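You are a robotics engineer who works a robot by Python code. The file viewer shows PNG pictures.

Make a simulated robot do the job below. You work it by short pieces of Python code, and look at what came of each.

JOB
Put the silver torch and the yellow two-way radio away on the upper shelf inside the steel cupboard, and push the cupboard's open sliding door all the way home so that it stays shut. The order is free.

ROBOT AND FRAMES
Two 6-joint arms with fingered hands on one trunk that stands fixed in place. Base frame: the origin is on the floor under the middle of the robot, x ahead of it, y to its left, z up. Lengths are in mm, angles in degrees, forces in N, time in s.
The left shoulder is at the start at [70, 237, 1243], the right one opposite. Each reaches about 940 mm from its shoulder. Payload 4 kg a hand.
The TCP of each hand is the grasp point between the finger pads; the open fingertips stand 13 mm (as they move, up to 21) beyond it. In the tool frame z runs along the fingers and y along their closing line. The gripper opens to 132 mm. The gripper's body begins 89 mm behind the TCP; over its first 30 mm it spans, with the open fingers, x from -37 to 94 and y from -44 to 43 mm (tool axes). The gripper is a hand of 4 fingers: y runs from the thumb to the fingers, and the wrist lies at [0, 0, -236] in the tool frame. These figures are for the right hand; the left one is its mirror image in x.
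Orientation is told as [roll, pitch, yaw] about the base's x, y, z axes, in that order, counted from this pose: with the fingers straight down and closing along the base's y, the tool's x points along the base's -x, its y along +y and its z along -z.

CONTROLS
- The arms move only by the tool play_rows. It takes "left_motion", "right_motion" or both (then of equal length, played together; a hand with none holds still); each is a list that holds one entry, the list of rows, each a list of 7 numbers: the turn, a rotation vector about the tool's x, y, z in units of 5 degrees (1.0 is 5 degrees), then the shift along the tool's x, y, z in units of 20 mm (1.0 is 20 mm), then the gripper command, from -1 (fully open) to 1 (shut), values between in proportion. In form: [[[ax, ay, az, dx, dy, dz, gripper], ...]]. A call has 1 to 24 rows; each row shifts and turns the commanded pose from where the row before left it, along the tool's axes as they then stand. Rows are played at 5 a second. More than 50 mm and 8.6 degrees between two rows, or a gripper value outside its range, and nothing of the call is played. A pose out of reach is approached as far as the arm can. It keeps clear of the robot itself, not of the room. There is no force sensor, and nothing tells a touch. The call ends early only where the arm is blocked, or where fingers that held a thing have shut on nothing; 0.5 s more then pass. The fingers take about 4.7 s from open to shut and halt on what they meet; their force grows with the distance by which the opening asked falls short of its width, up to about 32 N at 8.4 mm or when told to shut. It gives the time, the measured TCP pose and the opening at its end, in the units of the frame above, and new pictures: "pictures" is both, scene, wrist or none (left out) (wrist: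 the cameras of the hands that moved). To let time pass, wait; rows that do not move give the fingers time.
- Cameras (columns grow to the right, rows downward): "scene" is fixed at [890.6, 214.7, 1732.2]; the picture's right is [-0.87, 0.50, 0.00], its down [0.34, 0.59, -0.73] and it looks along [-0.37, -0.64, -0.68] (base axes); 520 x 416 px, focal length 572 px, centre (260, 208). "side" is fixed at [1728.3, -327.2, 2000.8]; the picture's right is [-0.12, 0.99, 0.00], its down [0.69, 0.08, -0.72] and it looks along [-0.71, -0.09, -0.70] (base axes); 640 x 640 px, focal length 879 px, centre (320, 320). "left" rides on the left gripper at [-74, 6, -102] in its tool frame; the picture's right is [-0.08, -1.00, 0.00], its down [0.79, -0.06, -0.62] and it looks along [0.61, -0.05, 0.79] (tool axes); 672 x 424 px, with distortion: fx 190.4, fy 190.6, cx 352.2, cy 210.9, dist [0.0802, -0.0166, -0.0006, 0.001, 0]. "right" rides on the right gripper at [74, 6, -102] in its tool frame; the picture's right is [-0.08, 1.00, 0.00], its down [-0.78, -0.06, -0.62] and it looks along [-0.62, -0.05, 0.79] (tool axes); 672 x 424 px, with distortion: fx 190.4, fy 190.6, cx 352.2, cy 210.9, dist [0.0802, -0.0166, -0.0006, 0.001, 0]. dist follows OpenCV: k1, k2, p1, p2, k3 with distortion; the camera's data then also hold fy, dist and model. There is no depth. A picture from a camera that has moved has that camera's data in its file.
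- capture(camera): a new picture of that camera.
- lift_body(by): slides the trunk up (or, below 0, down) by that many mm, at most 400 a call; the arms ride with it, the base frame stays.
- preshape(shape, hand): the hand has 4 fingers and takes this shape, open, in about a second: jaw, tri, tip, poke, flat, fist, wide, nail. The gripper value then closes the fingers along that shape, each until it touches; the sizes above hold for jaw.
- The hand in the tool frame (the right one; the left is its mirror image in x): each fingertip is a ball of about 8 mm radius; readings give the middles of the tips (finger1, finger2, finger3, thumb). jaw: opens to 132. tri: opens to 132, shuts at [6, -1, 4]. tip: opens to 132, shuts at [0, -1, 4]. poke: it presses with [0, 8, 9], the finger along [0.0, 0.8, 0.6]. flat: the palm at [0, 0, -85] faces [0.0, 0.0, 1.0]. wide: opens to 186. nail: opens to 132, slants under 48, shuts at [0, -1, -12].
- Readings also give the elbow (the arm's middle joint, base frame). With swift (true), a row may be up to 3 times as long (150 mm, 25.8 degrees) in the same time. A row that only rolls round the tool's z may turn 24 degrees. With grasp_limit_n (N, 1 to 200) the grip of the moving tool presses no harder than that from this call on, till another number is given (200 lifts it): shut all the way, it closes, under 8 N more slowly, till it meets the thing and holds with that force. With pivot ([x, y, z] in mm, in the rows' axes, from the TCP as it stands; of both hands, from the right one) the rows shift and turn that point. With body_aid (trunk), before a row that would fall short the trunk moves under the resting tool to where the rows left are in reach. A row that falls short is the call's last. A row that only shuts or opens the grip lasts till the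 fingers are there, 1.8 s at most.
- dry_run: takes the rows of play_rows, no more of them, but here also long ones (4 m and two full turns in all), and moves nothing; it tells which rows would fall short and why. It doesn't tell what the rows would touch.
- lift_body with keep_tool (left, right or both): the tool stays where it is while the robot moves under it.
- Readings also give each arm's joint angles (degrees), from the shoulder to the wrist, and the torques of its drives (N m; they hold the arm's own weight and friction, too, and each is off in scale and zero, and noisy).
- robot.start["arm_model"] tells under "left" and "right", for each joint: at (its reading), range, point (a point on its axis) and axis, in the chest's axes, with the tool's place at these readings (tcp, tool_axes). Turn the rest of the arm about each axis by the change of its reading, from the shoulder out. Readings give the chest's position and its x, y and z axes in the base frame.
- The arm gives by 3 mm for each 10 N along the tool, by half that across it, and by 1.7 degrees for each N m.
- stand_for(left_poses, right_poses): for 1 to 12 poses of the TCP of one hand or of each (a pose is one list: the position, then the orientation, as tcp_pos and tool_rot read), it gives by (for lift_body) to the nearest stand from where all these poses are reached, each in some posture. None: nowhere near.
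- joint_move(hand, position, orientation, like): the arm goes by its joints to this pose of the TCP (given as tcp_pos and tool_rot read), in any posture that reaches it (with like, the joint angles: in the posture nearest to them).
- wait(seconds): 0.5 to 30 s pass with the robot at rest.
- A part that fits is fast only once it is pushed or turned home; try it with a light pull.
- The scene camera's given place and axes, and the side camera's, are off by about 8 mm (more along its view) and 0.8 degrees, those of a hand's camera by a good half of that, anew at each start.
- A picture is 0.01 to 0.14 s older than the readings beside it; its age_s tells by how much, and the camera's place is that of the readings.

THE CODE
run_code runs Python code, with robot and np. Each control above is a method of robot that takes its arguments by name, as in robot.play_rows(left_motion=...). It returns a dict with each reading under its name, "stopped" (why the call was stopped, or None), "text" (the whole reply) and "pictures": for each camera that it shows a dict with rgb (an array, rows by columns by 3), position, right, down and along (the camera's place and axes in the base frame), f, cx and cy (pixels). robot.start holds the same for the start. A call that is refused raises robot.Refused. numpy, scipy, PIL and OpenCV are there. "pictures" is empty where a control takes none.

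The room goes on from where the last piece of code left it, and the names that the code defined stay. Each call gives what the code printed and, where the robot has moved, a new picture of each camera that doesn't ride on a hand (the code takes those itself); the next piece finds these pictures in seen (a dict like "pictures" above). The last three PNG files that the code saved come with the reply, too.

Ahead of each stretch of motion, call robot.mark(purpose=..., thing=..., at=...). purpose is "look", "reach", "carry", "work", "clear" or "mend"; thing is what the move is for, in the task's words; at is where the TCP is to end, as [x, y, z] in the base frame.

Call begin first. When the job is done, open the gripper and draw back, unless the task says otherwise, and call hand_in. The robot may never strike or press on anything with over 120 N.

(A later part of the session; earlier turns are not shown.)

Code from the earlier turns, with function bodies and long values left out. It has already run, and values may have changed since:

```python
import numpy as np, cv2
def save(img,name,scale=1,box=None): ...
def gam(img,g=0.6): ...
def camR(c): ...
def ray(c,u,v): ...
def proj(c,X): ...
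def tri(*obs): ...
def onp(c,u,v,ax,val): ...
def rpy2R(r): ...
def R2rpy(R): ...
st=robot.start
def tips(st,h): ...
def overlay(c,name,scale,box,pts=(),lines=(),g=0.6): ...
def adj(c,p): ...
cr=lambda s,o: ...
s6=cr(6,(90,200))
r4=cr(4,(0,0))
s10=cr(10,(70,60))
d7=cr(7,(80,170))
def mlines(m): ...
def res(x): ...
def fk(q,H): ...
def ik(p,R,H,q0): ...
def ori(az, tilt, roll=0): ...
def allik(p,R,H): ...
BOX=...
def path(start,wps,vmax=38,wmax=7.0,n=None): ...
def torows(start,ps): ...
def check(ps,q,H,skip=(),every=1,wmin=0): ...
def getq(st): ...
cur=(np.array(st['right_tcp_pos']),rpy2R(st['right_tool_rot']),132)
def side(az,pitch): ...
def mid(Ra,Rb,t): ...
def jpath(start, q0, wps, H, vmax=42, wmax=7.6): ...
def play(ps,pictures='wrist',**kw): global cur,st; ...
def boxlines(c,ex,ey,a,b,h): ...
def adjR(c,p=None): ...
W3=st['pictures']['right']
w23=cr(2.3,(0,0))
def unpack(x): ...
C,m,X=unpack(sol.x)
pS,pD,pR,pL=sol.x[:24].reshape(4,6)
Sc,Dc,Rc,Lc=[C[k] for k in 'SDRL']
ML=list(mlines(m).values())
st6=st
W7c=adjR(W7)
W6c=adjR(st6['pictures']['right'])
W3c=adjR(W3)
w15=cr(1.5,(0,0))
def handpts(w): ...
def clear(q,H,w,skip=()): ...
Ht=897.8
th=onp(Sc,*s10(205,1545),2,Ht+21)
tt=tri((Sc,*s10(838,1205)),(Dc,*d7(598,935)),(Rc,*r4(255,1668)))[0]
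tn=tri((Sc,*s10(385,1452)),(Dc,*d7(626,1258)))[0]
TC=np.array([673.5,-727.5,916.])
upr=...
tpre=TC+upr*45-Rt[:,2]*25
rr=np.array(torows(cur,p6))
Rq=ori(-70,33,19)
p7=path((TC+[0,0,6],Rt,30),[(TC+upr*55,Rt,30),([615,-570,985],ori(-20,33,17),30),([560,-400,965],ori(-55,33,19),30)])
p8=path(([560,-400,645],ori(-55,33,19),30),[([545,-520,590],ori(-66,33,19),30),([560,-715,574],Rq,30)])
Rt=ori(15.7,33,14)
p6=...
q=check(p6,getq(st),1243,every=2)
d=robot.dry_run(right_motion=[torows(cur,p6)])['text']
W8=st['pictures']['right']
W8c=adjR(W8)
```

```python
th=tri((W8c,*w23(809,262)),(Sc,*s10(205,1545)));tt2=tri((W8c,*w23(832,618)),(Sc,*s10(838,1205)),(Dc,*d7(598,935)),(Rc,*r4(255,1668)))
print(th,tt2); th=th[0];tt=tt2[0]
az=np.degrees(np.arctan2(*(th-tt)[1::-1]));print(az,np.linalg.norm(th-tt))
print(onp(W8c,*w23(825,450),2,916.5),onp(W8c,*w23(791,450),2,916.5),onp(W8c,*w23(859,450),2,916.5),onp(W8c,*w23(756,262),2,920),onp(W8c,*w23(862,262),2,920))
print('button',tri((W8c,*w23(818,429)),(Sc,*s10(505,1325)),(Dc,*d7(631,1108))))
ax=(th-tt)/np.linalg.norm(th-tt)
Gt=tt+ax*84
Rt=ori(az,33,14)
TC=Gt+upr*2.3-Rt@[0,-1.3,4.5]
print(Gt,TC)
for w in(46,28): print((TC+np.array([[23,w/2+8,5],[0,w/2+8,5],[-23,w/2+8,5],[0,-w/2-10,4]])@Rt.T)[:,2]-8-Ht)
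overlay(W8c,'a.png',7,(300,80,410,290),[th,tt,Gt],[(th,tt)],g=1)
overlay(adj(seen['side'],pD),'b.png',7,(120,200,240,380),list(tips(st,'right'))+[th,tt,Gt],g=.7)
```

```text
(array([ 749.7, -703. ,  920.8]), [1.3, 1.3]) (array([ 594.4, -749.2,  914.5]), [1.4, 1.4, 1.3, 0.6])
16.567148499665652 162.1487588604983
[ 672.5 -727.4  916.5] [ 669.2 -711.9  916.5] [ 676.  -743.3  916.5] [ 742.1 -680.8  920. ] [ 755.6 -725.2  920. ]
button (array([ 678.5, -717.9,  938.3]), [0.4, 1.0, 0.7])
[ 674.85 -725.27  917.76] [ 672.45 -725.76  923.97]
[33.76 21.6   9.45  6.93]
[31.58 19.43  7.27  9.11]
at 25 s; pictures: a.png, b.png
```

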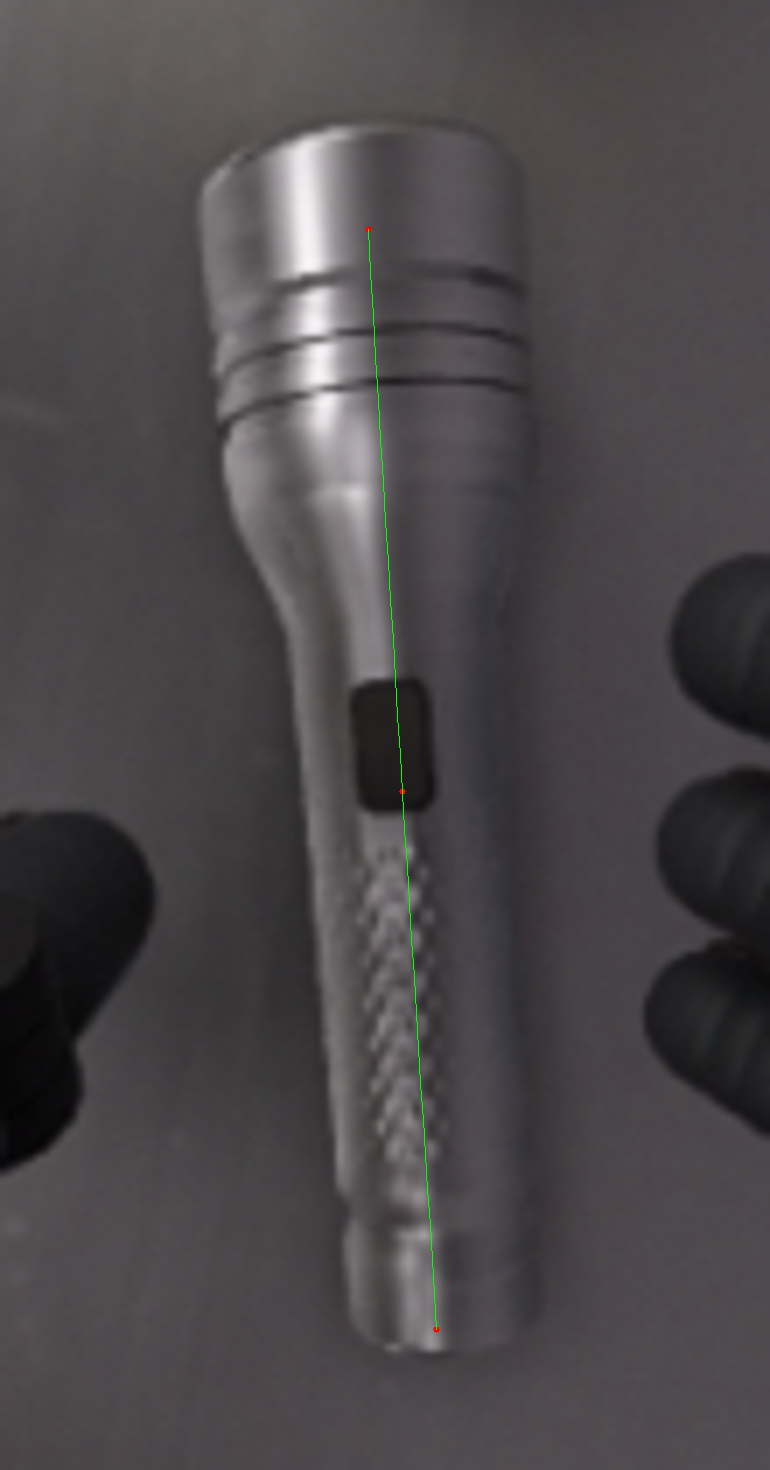

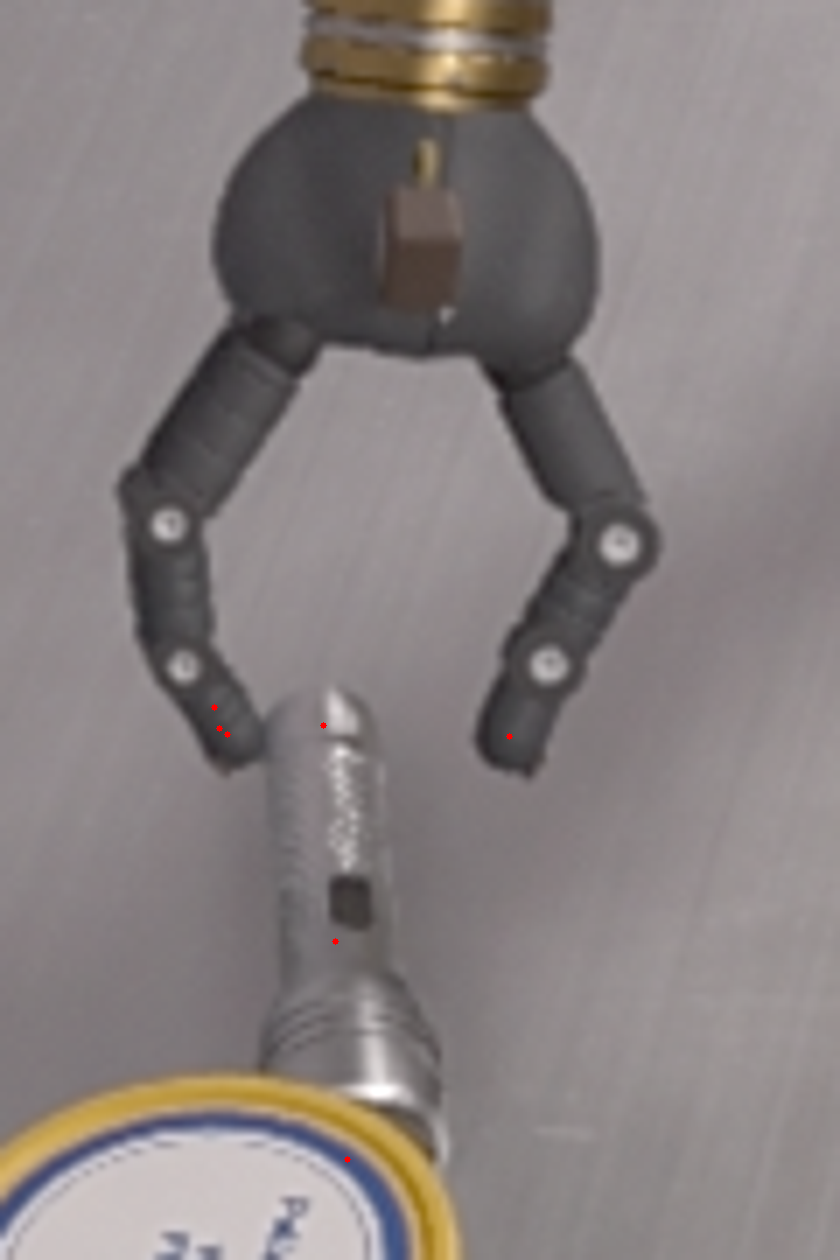

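```python
Gt=tt+ax*85+[0.2,-0.7,-0.3]
TC=Gt-Rt@[0,-1.8,4.5]
robot.mark(purpose='reach',thing='silver torch',at=TC.tolist())
p=path(cur,[(TC+upr*20-Rt[:,2]*6,Rt,50),(TC,Rt,50)],vmax=16)
play(p,pictures=None)
print(tips(st,'right')[:,2]-8-Ht)
play([(TC,Rt,0)],grasp_limit_n=20)
st9=st;W9=st['pictures']['right'];W9c=adjR(W9)
overlay(W9c,'a.png',2.3,None,list(tips(st,'right'))+[th,tt],[(th,tt)],g=.7)
```

```text
stopped None t 26.0 tcp [674.0, -727.2, 924.1] err [ 0.1  -0.02  2.5 ] roterr [ 0.13 -0.16 -0.17] w 50.0
  q [48.0, 48.1, 0.0, 38.3, 49.8, -66.4, 30.3] tq [13.42, 12.29, 1.45, 5.18, -0.3, 0.21, -0.09] chest [-0.4, 0.4, 1241.2] tips [[23.2, 34.1, 4.9], [-0.7, 34.2, 7.2], [-23.2, 33.8, 5.6], [0.0, -33.7, 4.0]]
[34.85 20.31  9.56  6.94]
stopped None t 28.5 tcp [674.2, -726.9, 923.6] err [0.3  0.28 2.  ] roterr [-0.38 -0.07 -0.23] w 22.6
  q [47.7, 48.1, 0.0, 38.6, 49.6, -66.1, 30.5] tq [13.49, 11.34, 0.73, 5.33, 0.34, -0.21, 0.06] chest [-0.3, 0.1, 1241.1] tips [[23.5, 15.9, 4.2], [-0.4, 19.2, 4.8], [-22.8, 14.4, 6.0], [0.3, -22.5, 3.4]]
at 29 s; pictures: scene, side, a.png
```

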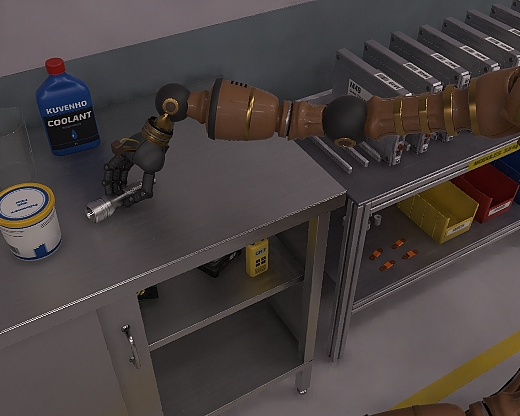

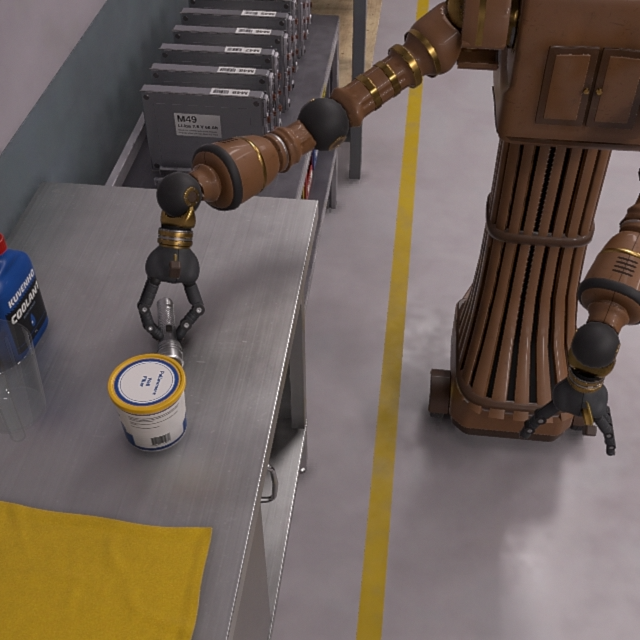

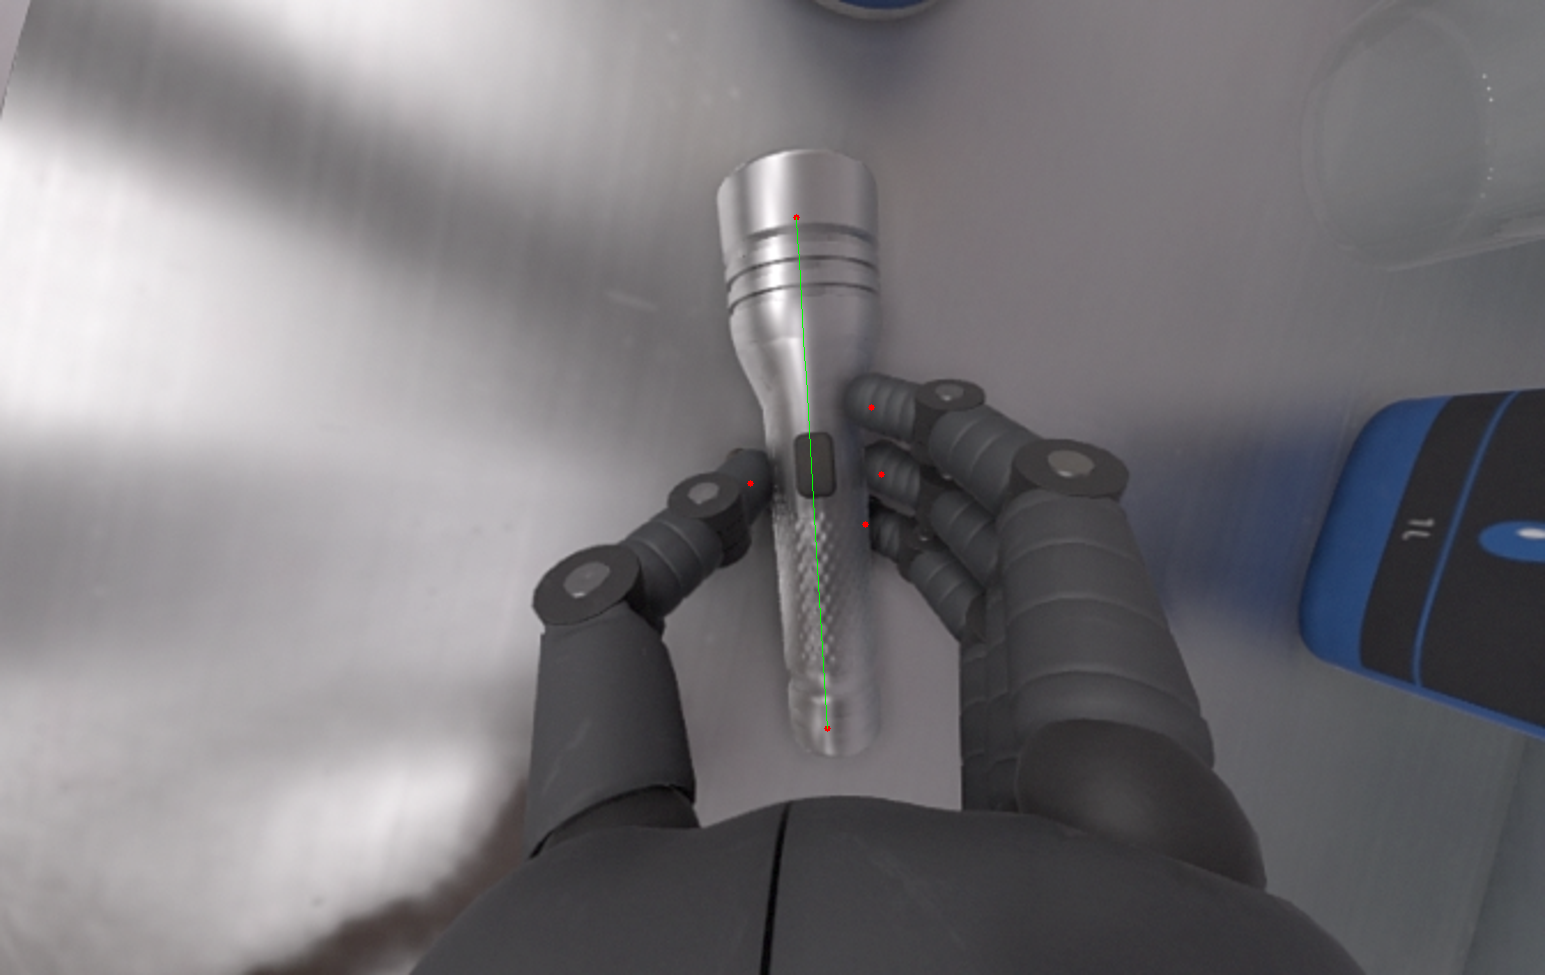

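```python
del BOX['torch']
BOX['drill']=([365,-850,542],[482,-718,765]); BOX['drill2']=([365,-850,542],[498,-740,765]); BOX['drill3']=([365,-850,542],[513,-760,765]); BOX['green']=([632,-850,542],[830,-706,595]); BOX['rail']=([235,-600,841],[1400,-549,860])
for r in (14,17):
    b=[]
    for az_,xy in [(-65,(560,-712)),(-72,(562,-716)),(-80,(565,-720)),(-88,(568,-720))]:
      for H in (860,890,920,950):
        q,e=ik(np.array([*xy,568+6]),ori(az_,33,r),H,np.array([15,45,70,20,-80,130.]))
        if e<1: b.append((clear(q,H,46,skip=('shelf',))[:3],az_,H,q.round(0).tolist()))
    print(r); [print('   ',x) for x in sorted(b,reverse=True)[:5]]
```

```text
14
    ([(19, 'hand', 'drill2'), (22, 'hand', 'drill3'), (23, 'hand', 'green')], -72, 920, [34.0, 40.0, 65.0, -1.0, -93.0, 136.0])
    ([(19, 'hand', 'drill2'), (22, 'hand', 'drill3'), (23, 'hand', 'green')], -72, 890, [35.0, 41.0, 68.0, -0.0, -97.0, 135.0])
    ([(19, 'hand', 'drill2'), (22, 'hand', 'drill3'), (23, 'fore', 'rail')], -72, 950, [33.0, 39.0, 62.0, -2.0, -90.0, 138.0])
    ([(19, 'hand', 'drill2'), (22, 'fore', 'post'), (22, 'hand', 'drill3')], -72, 860, [37.0, 42.0, 69.0, -0.0, -100.0, 133.0])
    ([(19, 'fore', 'post'), (19, 'hand', 'drill2'), (20, 'hand', 'drill')], -65, 950, [28.0, 41.0, 68.0, 3.0, -88.0, 134.0])
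17
    ([(22, 'hand', 'drill2'), (22, 'hand', 'green'), (24, 'hand', 'drill3')], -72, 950, [35.0, 37.0, 60.0, -5.0, -91.0, 136.0])
    ([(22, 'hand', 'drill2'), (22, 'hand', 'green'), (24, 'hand', 'drill3')], -72, 920, [36.0, 39.0, 63.0, -5.0, -94.0, 134.0])
    ([(22, 'hand', 'drill2'), (22, 'hand', 'green'), (24, 'hand', 'drill3')], -72, 890, [37.0, 40.0, 65.0, -4.0, -98.0, 133.0])
    ([(22, 'hand', 'drill2'), (22, 'hand', 'green'), (24, 'hand', 'drill3')], -72, 860, [39.0, 41.0, 67.0, -4.0, -101.0, 131.0])
    ([(22, 'hand', 'drill'), (22, 'hand', 'drill2'), (25, 'hand', 'drill3')], -65, 950, [30.0, 40.0, 66.0, -1.0, -89.0, 132.0])
at 29 s; pictures: none, as the robot has not moved
```

```python
Rq=ori(-73,33,15); TP=np.array([563,-717,923.6-355.4])
Rf=ori(-58,45,15); PF=np.array([555,-405,965.])
up1=TC+upr*50
p7=path(cur,[(up1,Rt,0),([615,-570,985],ori(-20,39,15),0),(PF,Rf,0)],vmax=34,wmax=6.5)
q=check(p7,getq(st),1241,wmin=28)
rr=np.array(torows(cur,p7));print(len(rr),np.linalg.norm(rr[:,3:6],axis=1)*20,np.linalg.norm(rr[:,:3],axis=1)*5)
pm=np.array(st['right_tcp_pos']);Rm=rpy2R(st['right_tool_rot'])
hT=Rm.T@(th-pm);tT=Rm.T@(tt-ax*4-pm);print(hT,tT)
print([( (p+R@hT).round(0).tolist(),(p+R@tT).round(0).tolist()) for p,R,w in p7[::2]+p7[-1:]])
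p8=path((PF-[0,0,328],Rf,0),[([535,-530,600],ori(-68,38,15),0),([548,-640,582],ori(-72,33.5,15),0),(TP+[0,0,8],Rq,0)],vmax=28)
q=check(p8,q,915,skip=('shelf',),wmin=28)
for p,R,w in p8: print((p+R@hT).round(0),(p+R@tT).round(0))
```

```text
0 [ 673. -724.  942.] [ 48.  49.  42.  50. -69.  32.]  [(26, 'hand', 'top'), (97, 'hand', 'tub'), (117, 'hand', 'rail')]
1 [ 671. -717.  969.] [ 46.  50.  48.  50. -72.  36.]  [(53, 'hand', 'top'), (100, 'hand', 'tub'), (130, 'hand', 'rail')]
2 [ 666. -702.  975.] [ 41.  52.  56.  51. -73.  44.]  [(58, 'hand', 'top'), (105, 'hand', 'tub'), (124, 'hand', 'rail')]
3 [ 657. -679.  979.] [ 33.  54.  68.  50. -72.  58.]  [(62, 'hand', 'top'), (115, 'hand', 'rail'), (116, 'hand', 'tub')]
4 [ 646. -650.  982.] [ 26.  55.  80.  46. -72.  75.]  [(65, 'hand', 'top'), (108, 'hand', 'rail'), (129, 'fore', 'top')]
5 [ 634. -619.  984.] [ 21.  54.  90.  38. -76.  91.]  [(67, 'hand', 'top'), (106, 'hand', 'rail'), (121, 'fore', 'top')]
6 [ 622. -588.  985.] [ 19.  51.  98.  28. -82. 103.]  [(67, 'hand', 'top'), (103, 'fore', 'top'), (104, 'upper', 'top')]
7 [ 611. -560.  985.] [ 19.  46. 103.  20. -89. 110.]  [(67, 'hand', 'top'), (82, 'fore', 'top'), (83, 'upper', 'top')]
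8 [ 601. -532.  984.] [ 20.  39. 108.  10. -96. 114.]  [(65, 'fore', 'top'), (66, 'hand', 'top'), (66, 'upper', 'top')]
9 [ 591. -504.  981.] [  20.   31.  110.   -2. -102.  115.]  [(63, 'hand', 'top'), (71, 'fore', 'top'), (72, 'upper', 'top')]
10 [ 580. -476.  978.] [  21.   22.  112.  -15. -106.  115.]  [(67, 'hand', 'top'), (105, 'fore', 'top'), (106, 'upper', 'top')]
11 [ 570. -446.  973.] [  21.   13.  112.  -28. -108.  115.]  [(82, 'hand', 'top'), (131, 'hand', 'rail'), (155, 'fore', 'top')]
12 [ 560. -420.  968.] [  21.    5.  112.  -40. -108.  116.]  [(103, 'hand', 'top'), (149, 'hand', 'rail'), (204, 'fore', 'top')]
13 [ 555. -405.  965.] [  21.    1.  111.  -46. -108.  117.]  [(114, 'hand', 'top'), (160, 'hand', 'rail'), (230, 'fore', 'top')]
14 [20.8  28.34 16.73 24.95 30.61 33.34 33.08 30.19 29.63 30.14 30.69 31.26 28.64 16.12] [0.   0.   1.75 5.24 7.53 8.51 8.12 6.6  6.19 6.29 6.41 6.53 5.95 3.32]
[65.19 -2.33 45.  ] [-77.61  -3.31 -39.94]
[([749.0, -700.0, 939.0], [590.0, -748.0, 933.0]), ([742.0, -680.0, 973.0], [582.0, -723.0, 965.0]), ([725.0, -645.0, 983.0], [560.0, -653.0, 969.0]), ([699.0, -606.0, 989.0], [539.0, -567.0, 968.0]), ([672.0, -566.0, 991.0], [526.0, -493.0, 964.0]), ([642.0, -524.0, 988.0], [516.0, -421.0, 955.0]), ([610.0, -480.0, 981.0], [509.0, -354.0, 942.0]), ([601.0, -468.0, 978.0], [508.0, -336.0, 938.0])]
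0 [ 551. -418.  632.] [  21.    4.  110.  -43. -109.  119.]  [(141, 'hand', 'top'), (160, 'hand', 'rail'), (210, 'hand', 'door')]
1 [ 545. -441.  624.] [  21.    9.  109.  -38. -112.  123.]  [(124, 'hand', 'top'), (140, 'hand', 'rail'), (201, 'hand', 'door')]
2 [ 540. -467.  616.] [  21.   14.  107.  -32. -114.  127.]  [(110, 'hand', 'top'), (120, 'hand', 'rail'), (177, 'fore', 'post')]
3 [ 537. -493.  609.] [  21.   19.  105.  -26. -115.  131.]  [(101, 'hand', 'top'), (104, 'hand', 'rail'), (147, 'fore', 'post')]
4 [ 535. -519.  602.] [  22.   24.  102.  -20. -115.  135.]  [(94, 'hand', 'rail'), (99, 'hand', 'top'), (121, 'fore', 'post')]
5 [ 535. -545.  597.] [  22.   28.   99.  -15. -114.  138.]  [(91, 'hand', 'rail'), (99, 'fore', 'post'), (100, 'upper', 'post')]
6 [ 538. -572.  592.] [  23.   31.   94.  -10. -112.  139.]  [(80, 'fore', 'post'), (81, 'upper', 'post'), (84, 'fore', 'top')]
7 [ 542. -599.  587.] [  25.   34.   89.   -7. -110.  140.]  [(63, 'fore', 'top'), (63, 'hand', 'top'), (66, 'fore', 'post')]
8 [ 546. -626.  584.] [  27.   36.   84.   -4. -107.  140.]  [(49, 'fore', 'top'), (49, 'hand', 'top'), (54, 'fore', 'post')]
9 [ 550. -653.  581.] [  29.   37.   79.   -3. -104.  139.]  [(39, 'fore', 'rail'), (39, 'hand', 'rail'), (45, 'fore', 'top')]
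10 [ 555. -680.  578.] [  31.   39.   73.   -2. -100.  138.]  [(33, 'fore', 'rail'), (33, 'hand', 'rail'), (40, 'fore', 'post')]
11 [ 560. -704.  577.] [ 34.  39.  67.  -3. -97. 137.]  [(30, 'hand', 'drill2'), (31, 'fore', 'rail'), (33, 'hand', 'drill')]
12 [ 563. -717.  576.] [ 36.  40.  64.  -3. -95. 136.]  [(23, 'hand', 'green'), (25, 'hand', 'drill2'), (28, 'hand', 'drill3')]
[ 596. -482.  644.] [ 506. -348.  607.]
[ 587. -507.  635.] [ 503. -368.  601.]
[ 579. -535.  624.] [ 501. -392.  595.]
[ 573. -563.  615.] [ 500. -416.  590.]
[ 569. -590.  607.] [ 501. -440.  585.]
[ 567. -618.  600.] [ 504. -465.  581.]
[ 567. -646.  593.] [ 508. -491.  578.]
[ 570. -673.  587.] [ 514. -517.  576.]
[ 573. -701.  582.] [ 519. -543.  573.]
[ 576. -728.  578.] [ 524. -570.  571.]
[ 580. -755.  576.] [ 530. -596.  569.]
[ 585. -779.  574.] [ 535. -620.  567.]
[ 588. -792.  573.] [ 539. -634.  567.]
at 29 s; pictures: none, as the robot has not moved
```

```python
robot.mark(purpose='carry',thing='silver torch',at=TP.tolist())
play([(TC+upr*d,Rt,0) for d in (8,26,50)])
st10=st;W10=st['pictures']['right']
save(gam(np.hstack([w['rgb'][40:350,270:450] for w in (W9,W10)]),.8),'a.png',3.5)
```

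```text
stopped None t 30.2 tcp [670.7, -716.5, 972.0] err [ 0.14 -0.95  1.89] roterr [ 0.08  0.15 -0.21] w 21.6
  q [45.9, 50.5, 0.0, 48.8, 50.0, -72.8, 37.4] tq [16.23, 14.43, 1.17, 6.5, 0.35, 0.82, 0.04] chest [0.5, -0.1, 1241.9] tips [[23.3, 13.5, 3.5], [0.1, 17.6, 4.0], [-22.9, 12.5, 5.5], [0.3, -22.6, 2.7]]
at 30 s; pictures: scene, side, a.png
```

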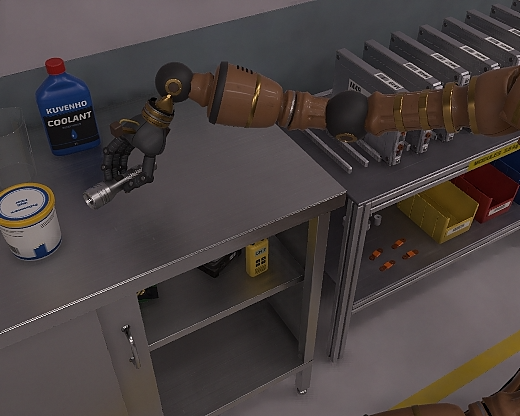

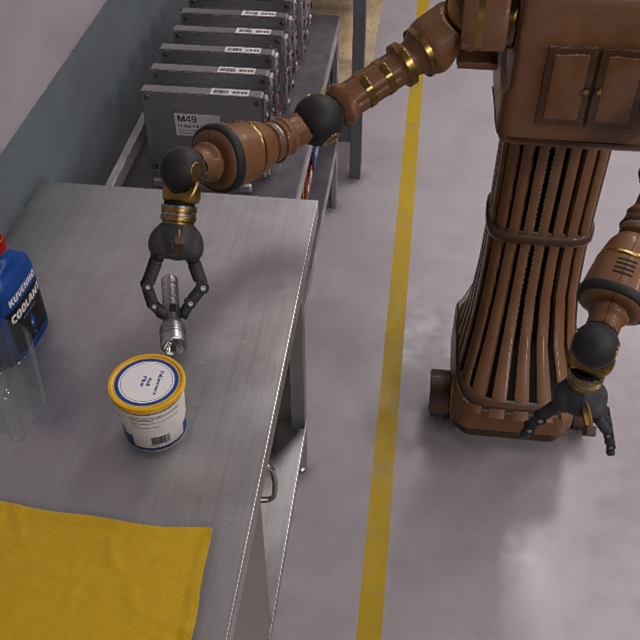

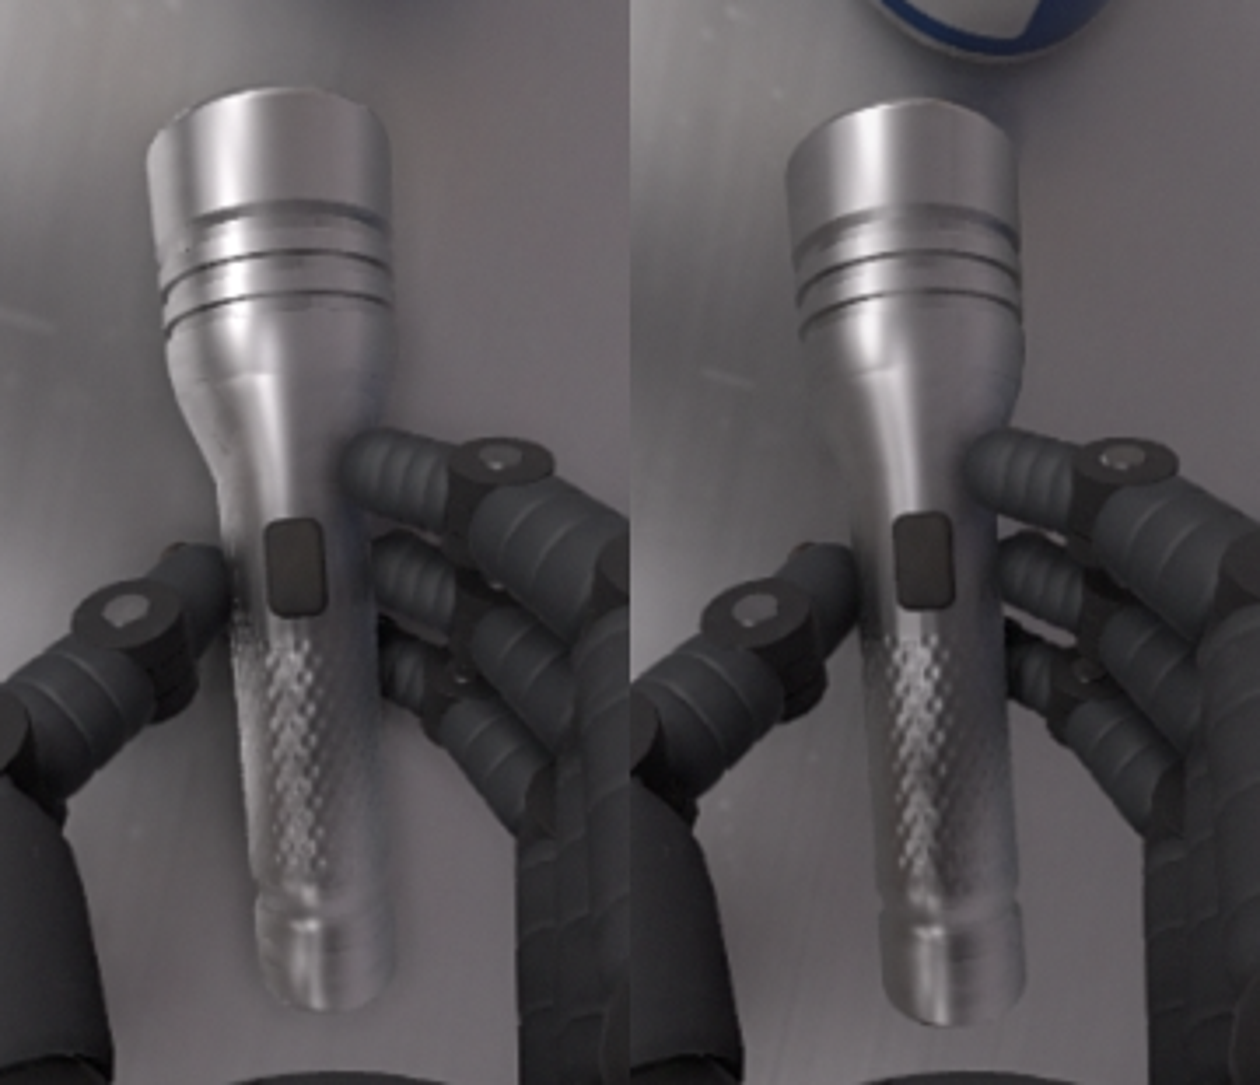

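```python
import time
seen10=dict(seen)
time.sleep(1)
r=robot.capture(camera='right');W11=r['pictures']['right'];print(r.get('time_s'))
save(gam(np.hstack([w['rgb'][40:350,270:450] for w in (W10,W11)]),.8),'a.png',3.5)
pm=np.array(st['right_tcp_pos']);Rm=rpy2R(st['right_tool_rot'])
hh,tl=pm+Rm@hT,pm+Rm@tT
overlay(adj(seen['scene'],pS),'b.png',10,(70,130,180,230),[hh,tl],[(hh,tl)],g=.7)
overlay(adj(seen['side'],pD),'c.png',9,(130,255,220,370),[hh,tl],[(hh,tl)],g=.8)
```

```text
None
at 30 s; pictures: a.png, b.png, c.png
```

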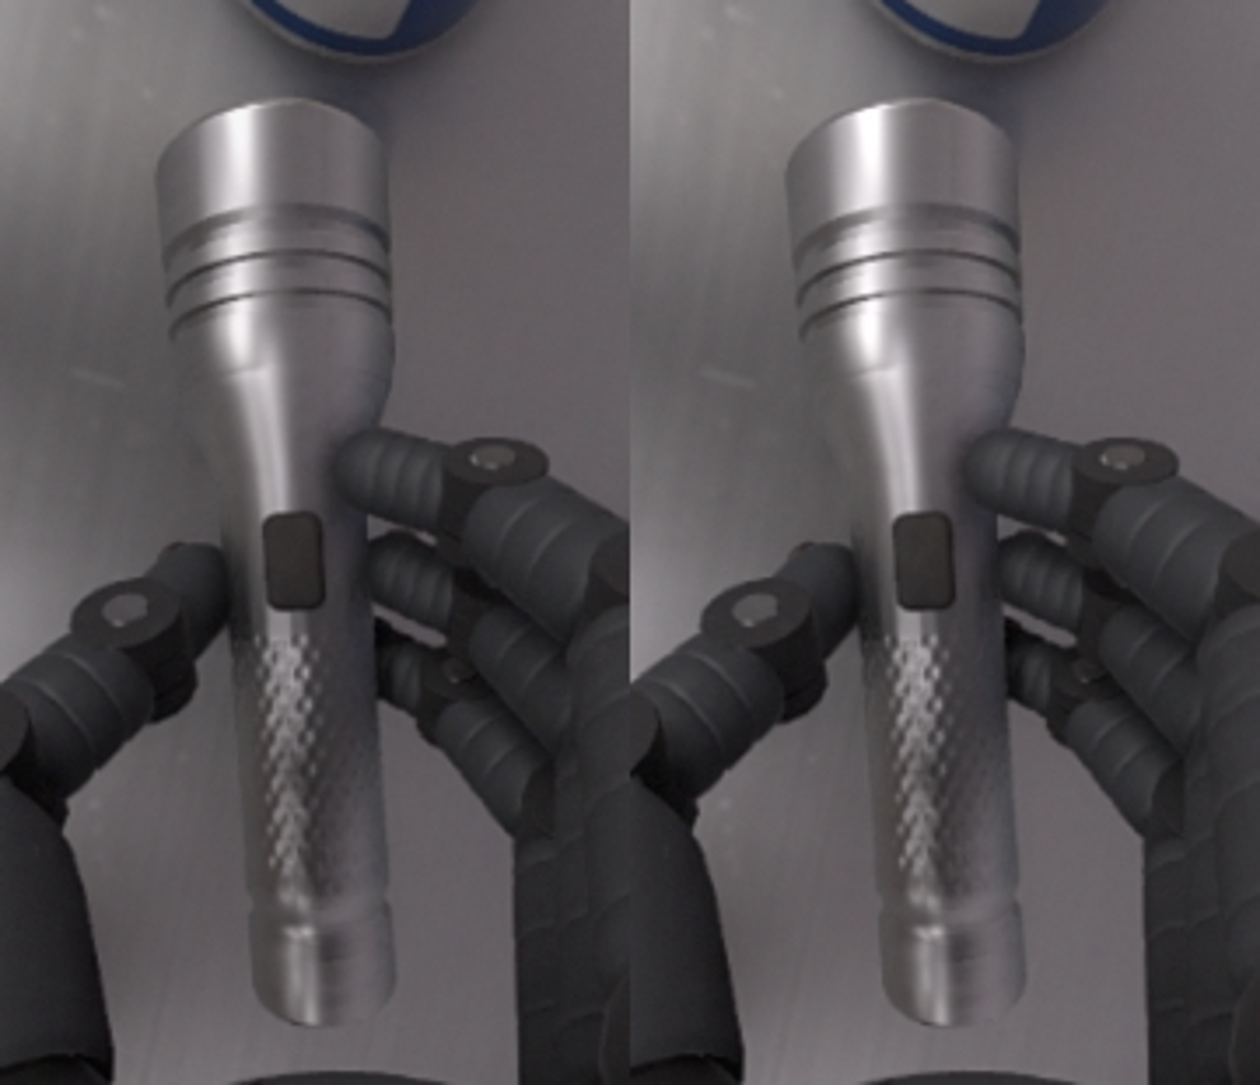

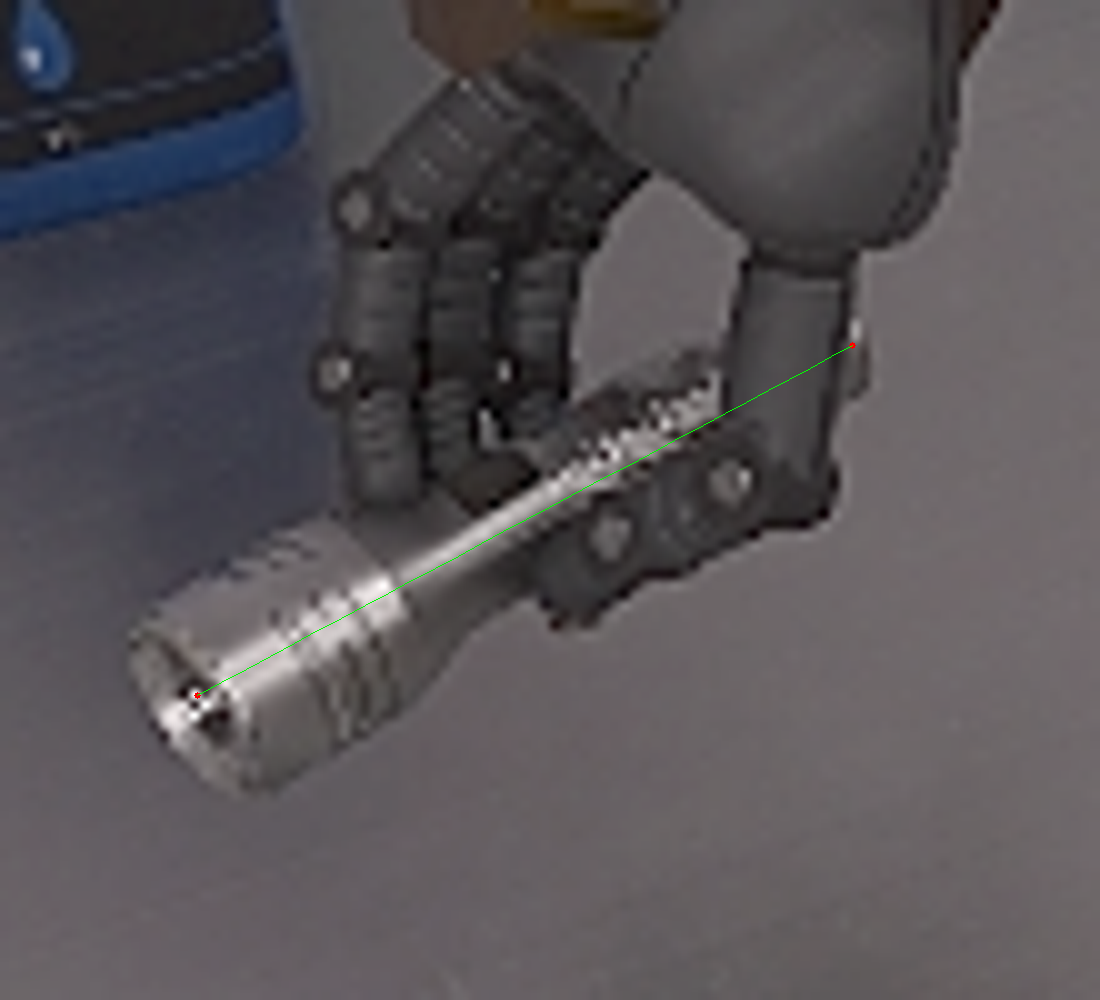

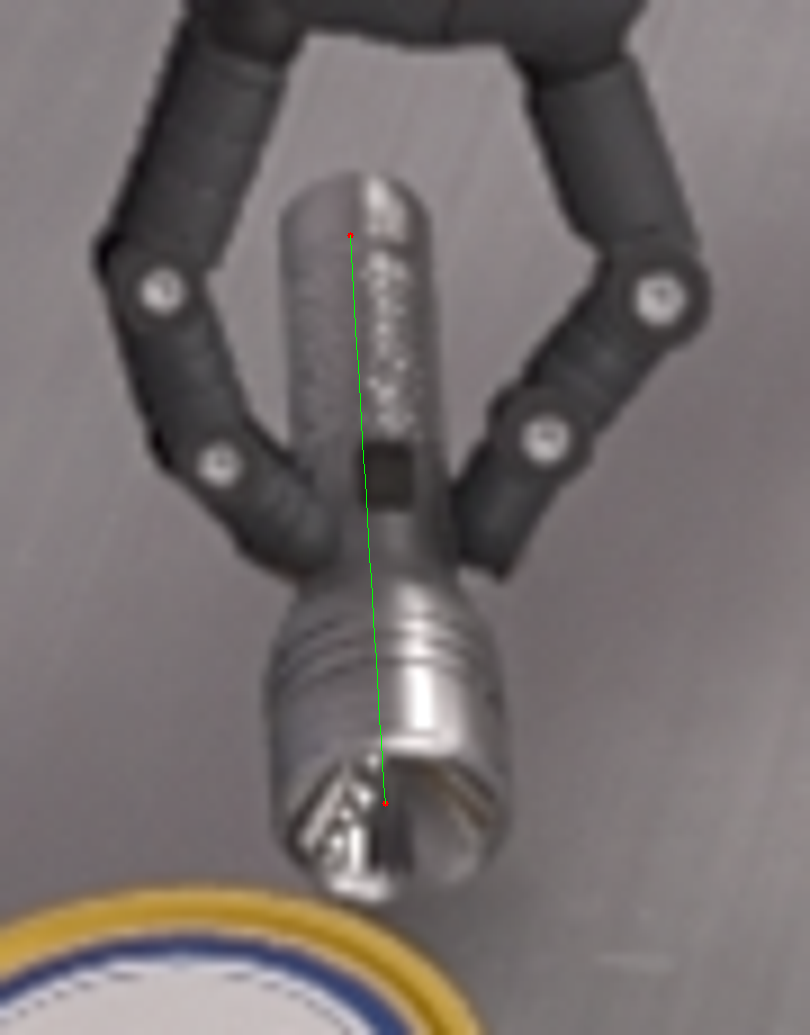

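```python
Rf=ori(-58,47,15)
p7=path(cur,[([615,-570,985],ori(-20,40,15),0),(PF,Rf,0)],vmax=32,wmax=6.5)
q=check(p7,getq(st),1241,wmin=28,every=2)
play(p7)
st12=st;W12=st['pictures']['right']
save(gam(np.hstack([w['rgb'][40:350,270:450] for w in (W10,W12)]),.8),'a.png',3.5)
```

```text
0 [ 666. -704.  973.] [ 40.  52.  56.  51. -72.  45.]  [(56, 'hand', 'top'), (106, 'hand', 'tub'), (124, 'hand', 'rail')]
2 [ 648. -657.  980.] [ 26.  55.  79.  46. -71.  74.]  [(63, 'hand', 'top'), (108, 'hand', 'rail'), (128, 'hand', 'tub')]
4 [ 629. -606.  984.] [ 19.  54.  94.  34. -77.  98.]  [(67, 'hand', 'top'), (107, 'hand', 'rail'), (117, 'fore', 'top')]
6 [ 609. -554.  985.] [ 18.  45. 105.  17. -89. 112.]  [(67, 'hand', 'top'), (78, 'fore', 'top'), (79, 'upper', 'top')]
8 [ 589. -500.  981.] [  20.   30.  111.   -4. -101.  115.]  [(63, 'hand', 'top'), (74, 'fore', 'top'), (75, 'upper', 'top')]
10 [ 569. -445.  973.] [  20.   12.  113.  -30. -106.  115.]  [(83, 'hand', 'top'), (131, 'hand', 'rail'), (161, 'fore', 'top')]
12 [ 555. -405.  965.] [  20.   -0.  112.  -48. -105.  117.]  [(114, 'hand', 'top'), (160, 'hand', 'rail'), (235, 'fore', 'top')]
stopped None t 33.9 tcp [557.0, -405.4, 967.3] err [ 2.  -0.4  2.3] roterr [0.18 0.04 0.29] w 21.7
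  q [20.5, 0.2, 0.0, 111.5, -47.3, -105.4, 116.9] tq [14.17, 1.41, 1.17, 6.58, -1.13, 1.06, 0.05] chest [0.3, 0.1, 1241.9] tips [[23.3, 13.5, 3.5], [0.1, 17.6, 4.0], [-22.9, 12.5, 5.5], [0.3, -22.6, 2.7]]
at 34 s; pictures: scene, side, a.png
```

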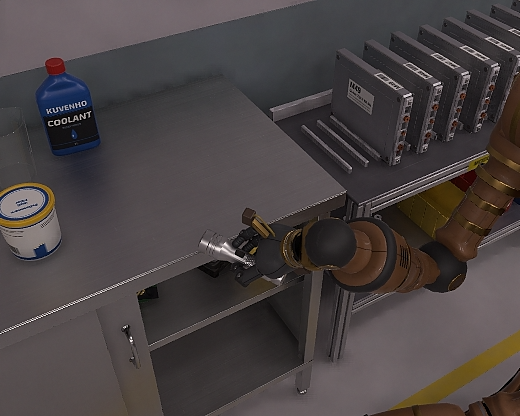

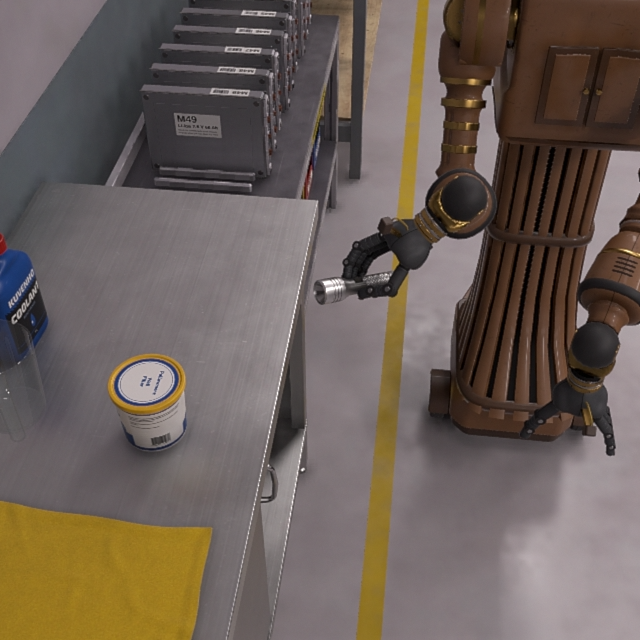

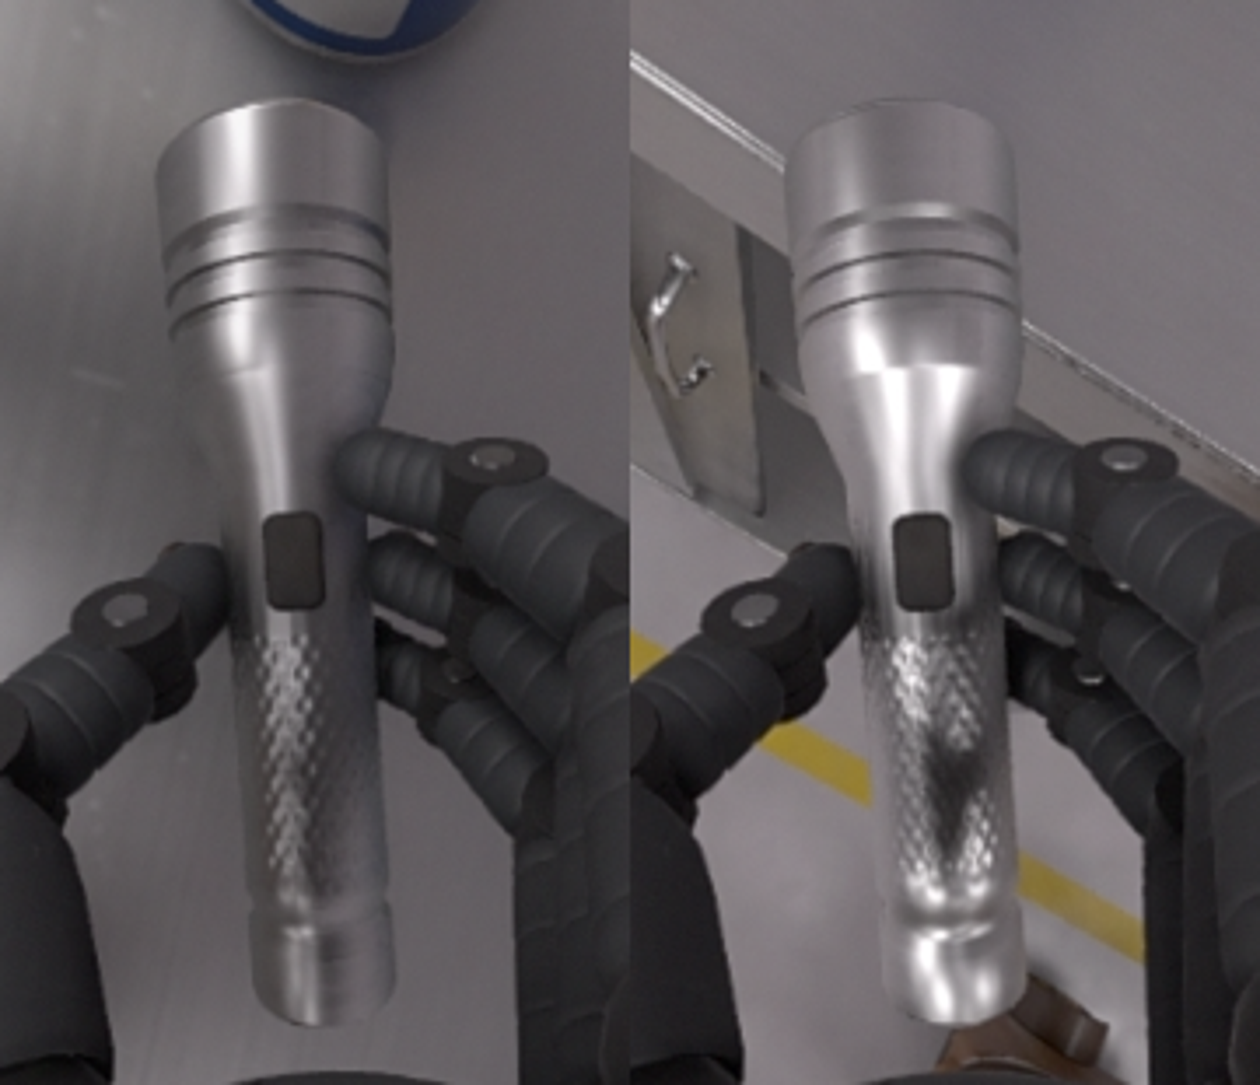

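```python
pm=np.array(st['right_tcp_pos']);Rm=rpy2R(st['right_tool_rot'])
hh,tl=pm+Rm@hT,pm+Rm@tT
overlay(adj(seen['side'],pD),'c.png',10,(300,240,420,320),[hh,tl]+list(tips(st,'right')),[(hh,tl)],g=.8)
robot.mark(purpose='carry',thing='silver torch',at=TP.tolist())
st=robot.lift_body(by=-322);print(st['text'])
st13=st;W13=robot.capture(camera='right')['pictures']['right'];W13c=adjR(W13)
overlay(W13c,'a.png',2.3,None,list(X[8:]),ML,g=.6)
```

```text
time_s: 38.1
left_tcp_pos: [666.5, -7.9, 412.3]
left_tool_rot: [0.1, 0.2, 0.0]
left_grip_width: 131.9
left_shape: jaw
left_fingertips: [[-22.3, 73.7, 5.5], [-0.6, 74.2, 4.8], [22.6, 73.8, 5.3], [0.1, -75.8, 3.7]]
left_joint angles: [64.4, -20.5, 0.0, 2.3, -9.4, -68.6, 112.2]
left_joint torques: [23.83, -1.78, -0.36, 7.82, -0.28, -0.04, 0.17]
left_elbow: [386.0, 110.3, 802.6]
right_tcp_pos: [556.9, -406.4, 645.2]
right_tool_rot: [21.3, 44.8, 137.7]
right_grip_width: 21.8
right_shape: jaw
right_fingertips: [[23.3, 13.5, 3.5], [0.1, 17.6, 4.0], [-22.9, 12.5, 5.5], [0.3, -22.6, 2.7]]
right_joint angles: [20.5, 0.3, 0.0, 111.6, -47.3, -105.5, 116.8]
right_joint torques: [14.1, 0.38, 1.03, 6.09, -1.07, 1.02, 0.03]
right_elbow: [224.9, -239.0, 595.7]
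trunk travel left (down, up): [-403.0, 537.0]
chest position: [-0.0, -0.1, 919.4]
chest axes: [[1.0, 0.0001, -0.0003], [-0.0001, 1.0, 0.0002], [0.0003, -0.0002, 1.0]]
at 38 s; pictures: scene, side, c.png, a.png
```

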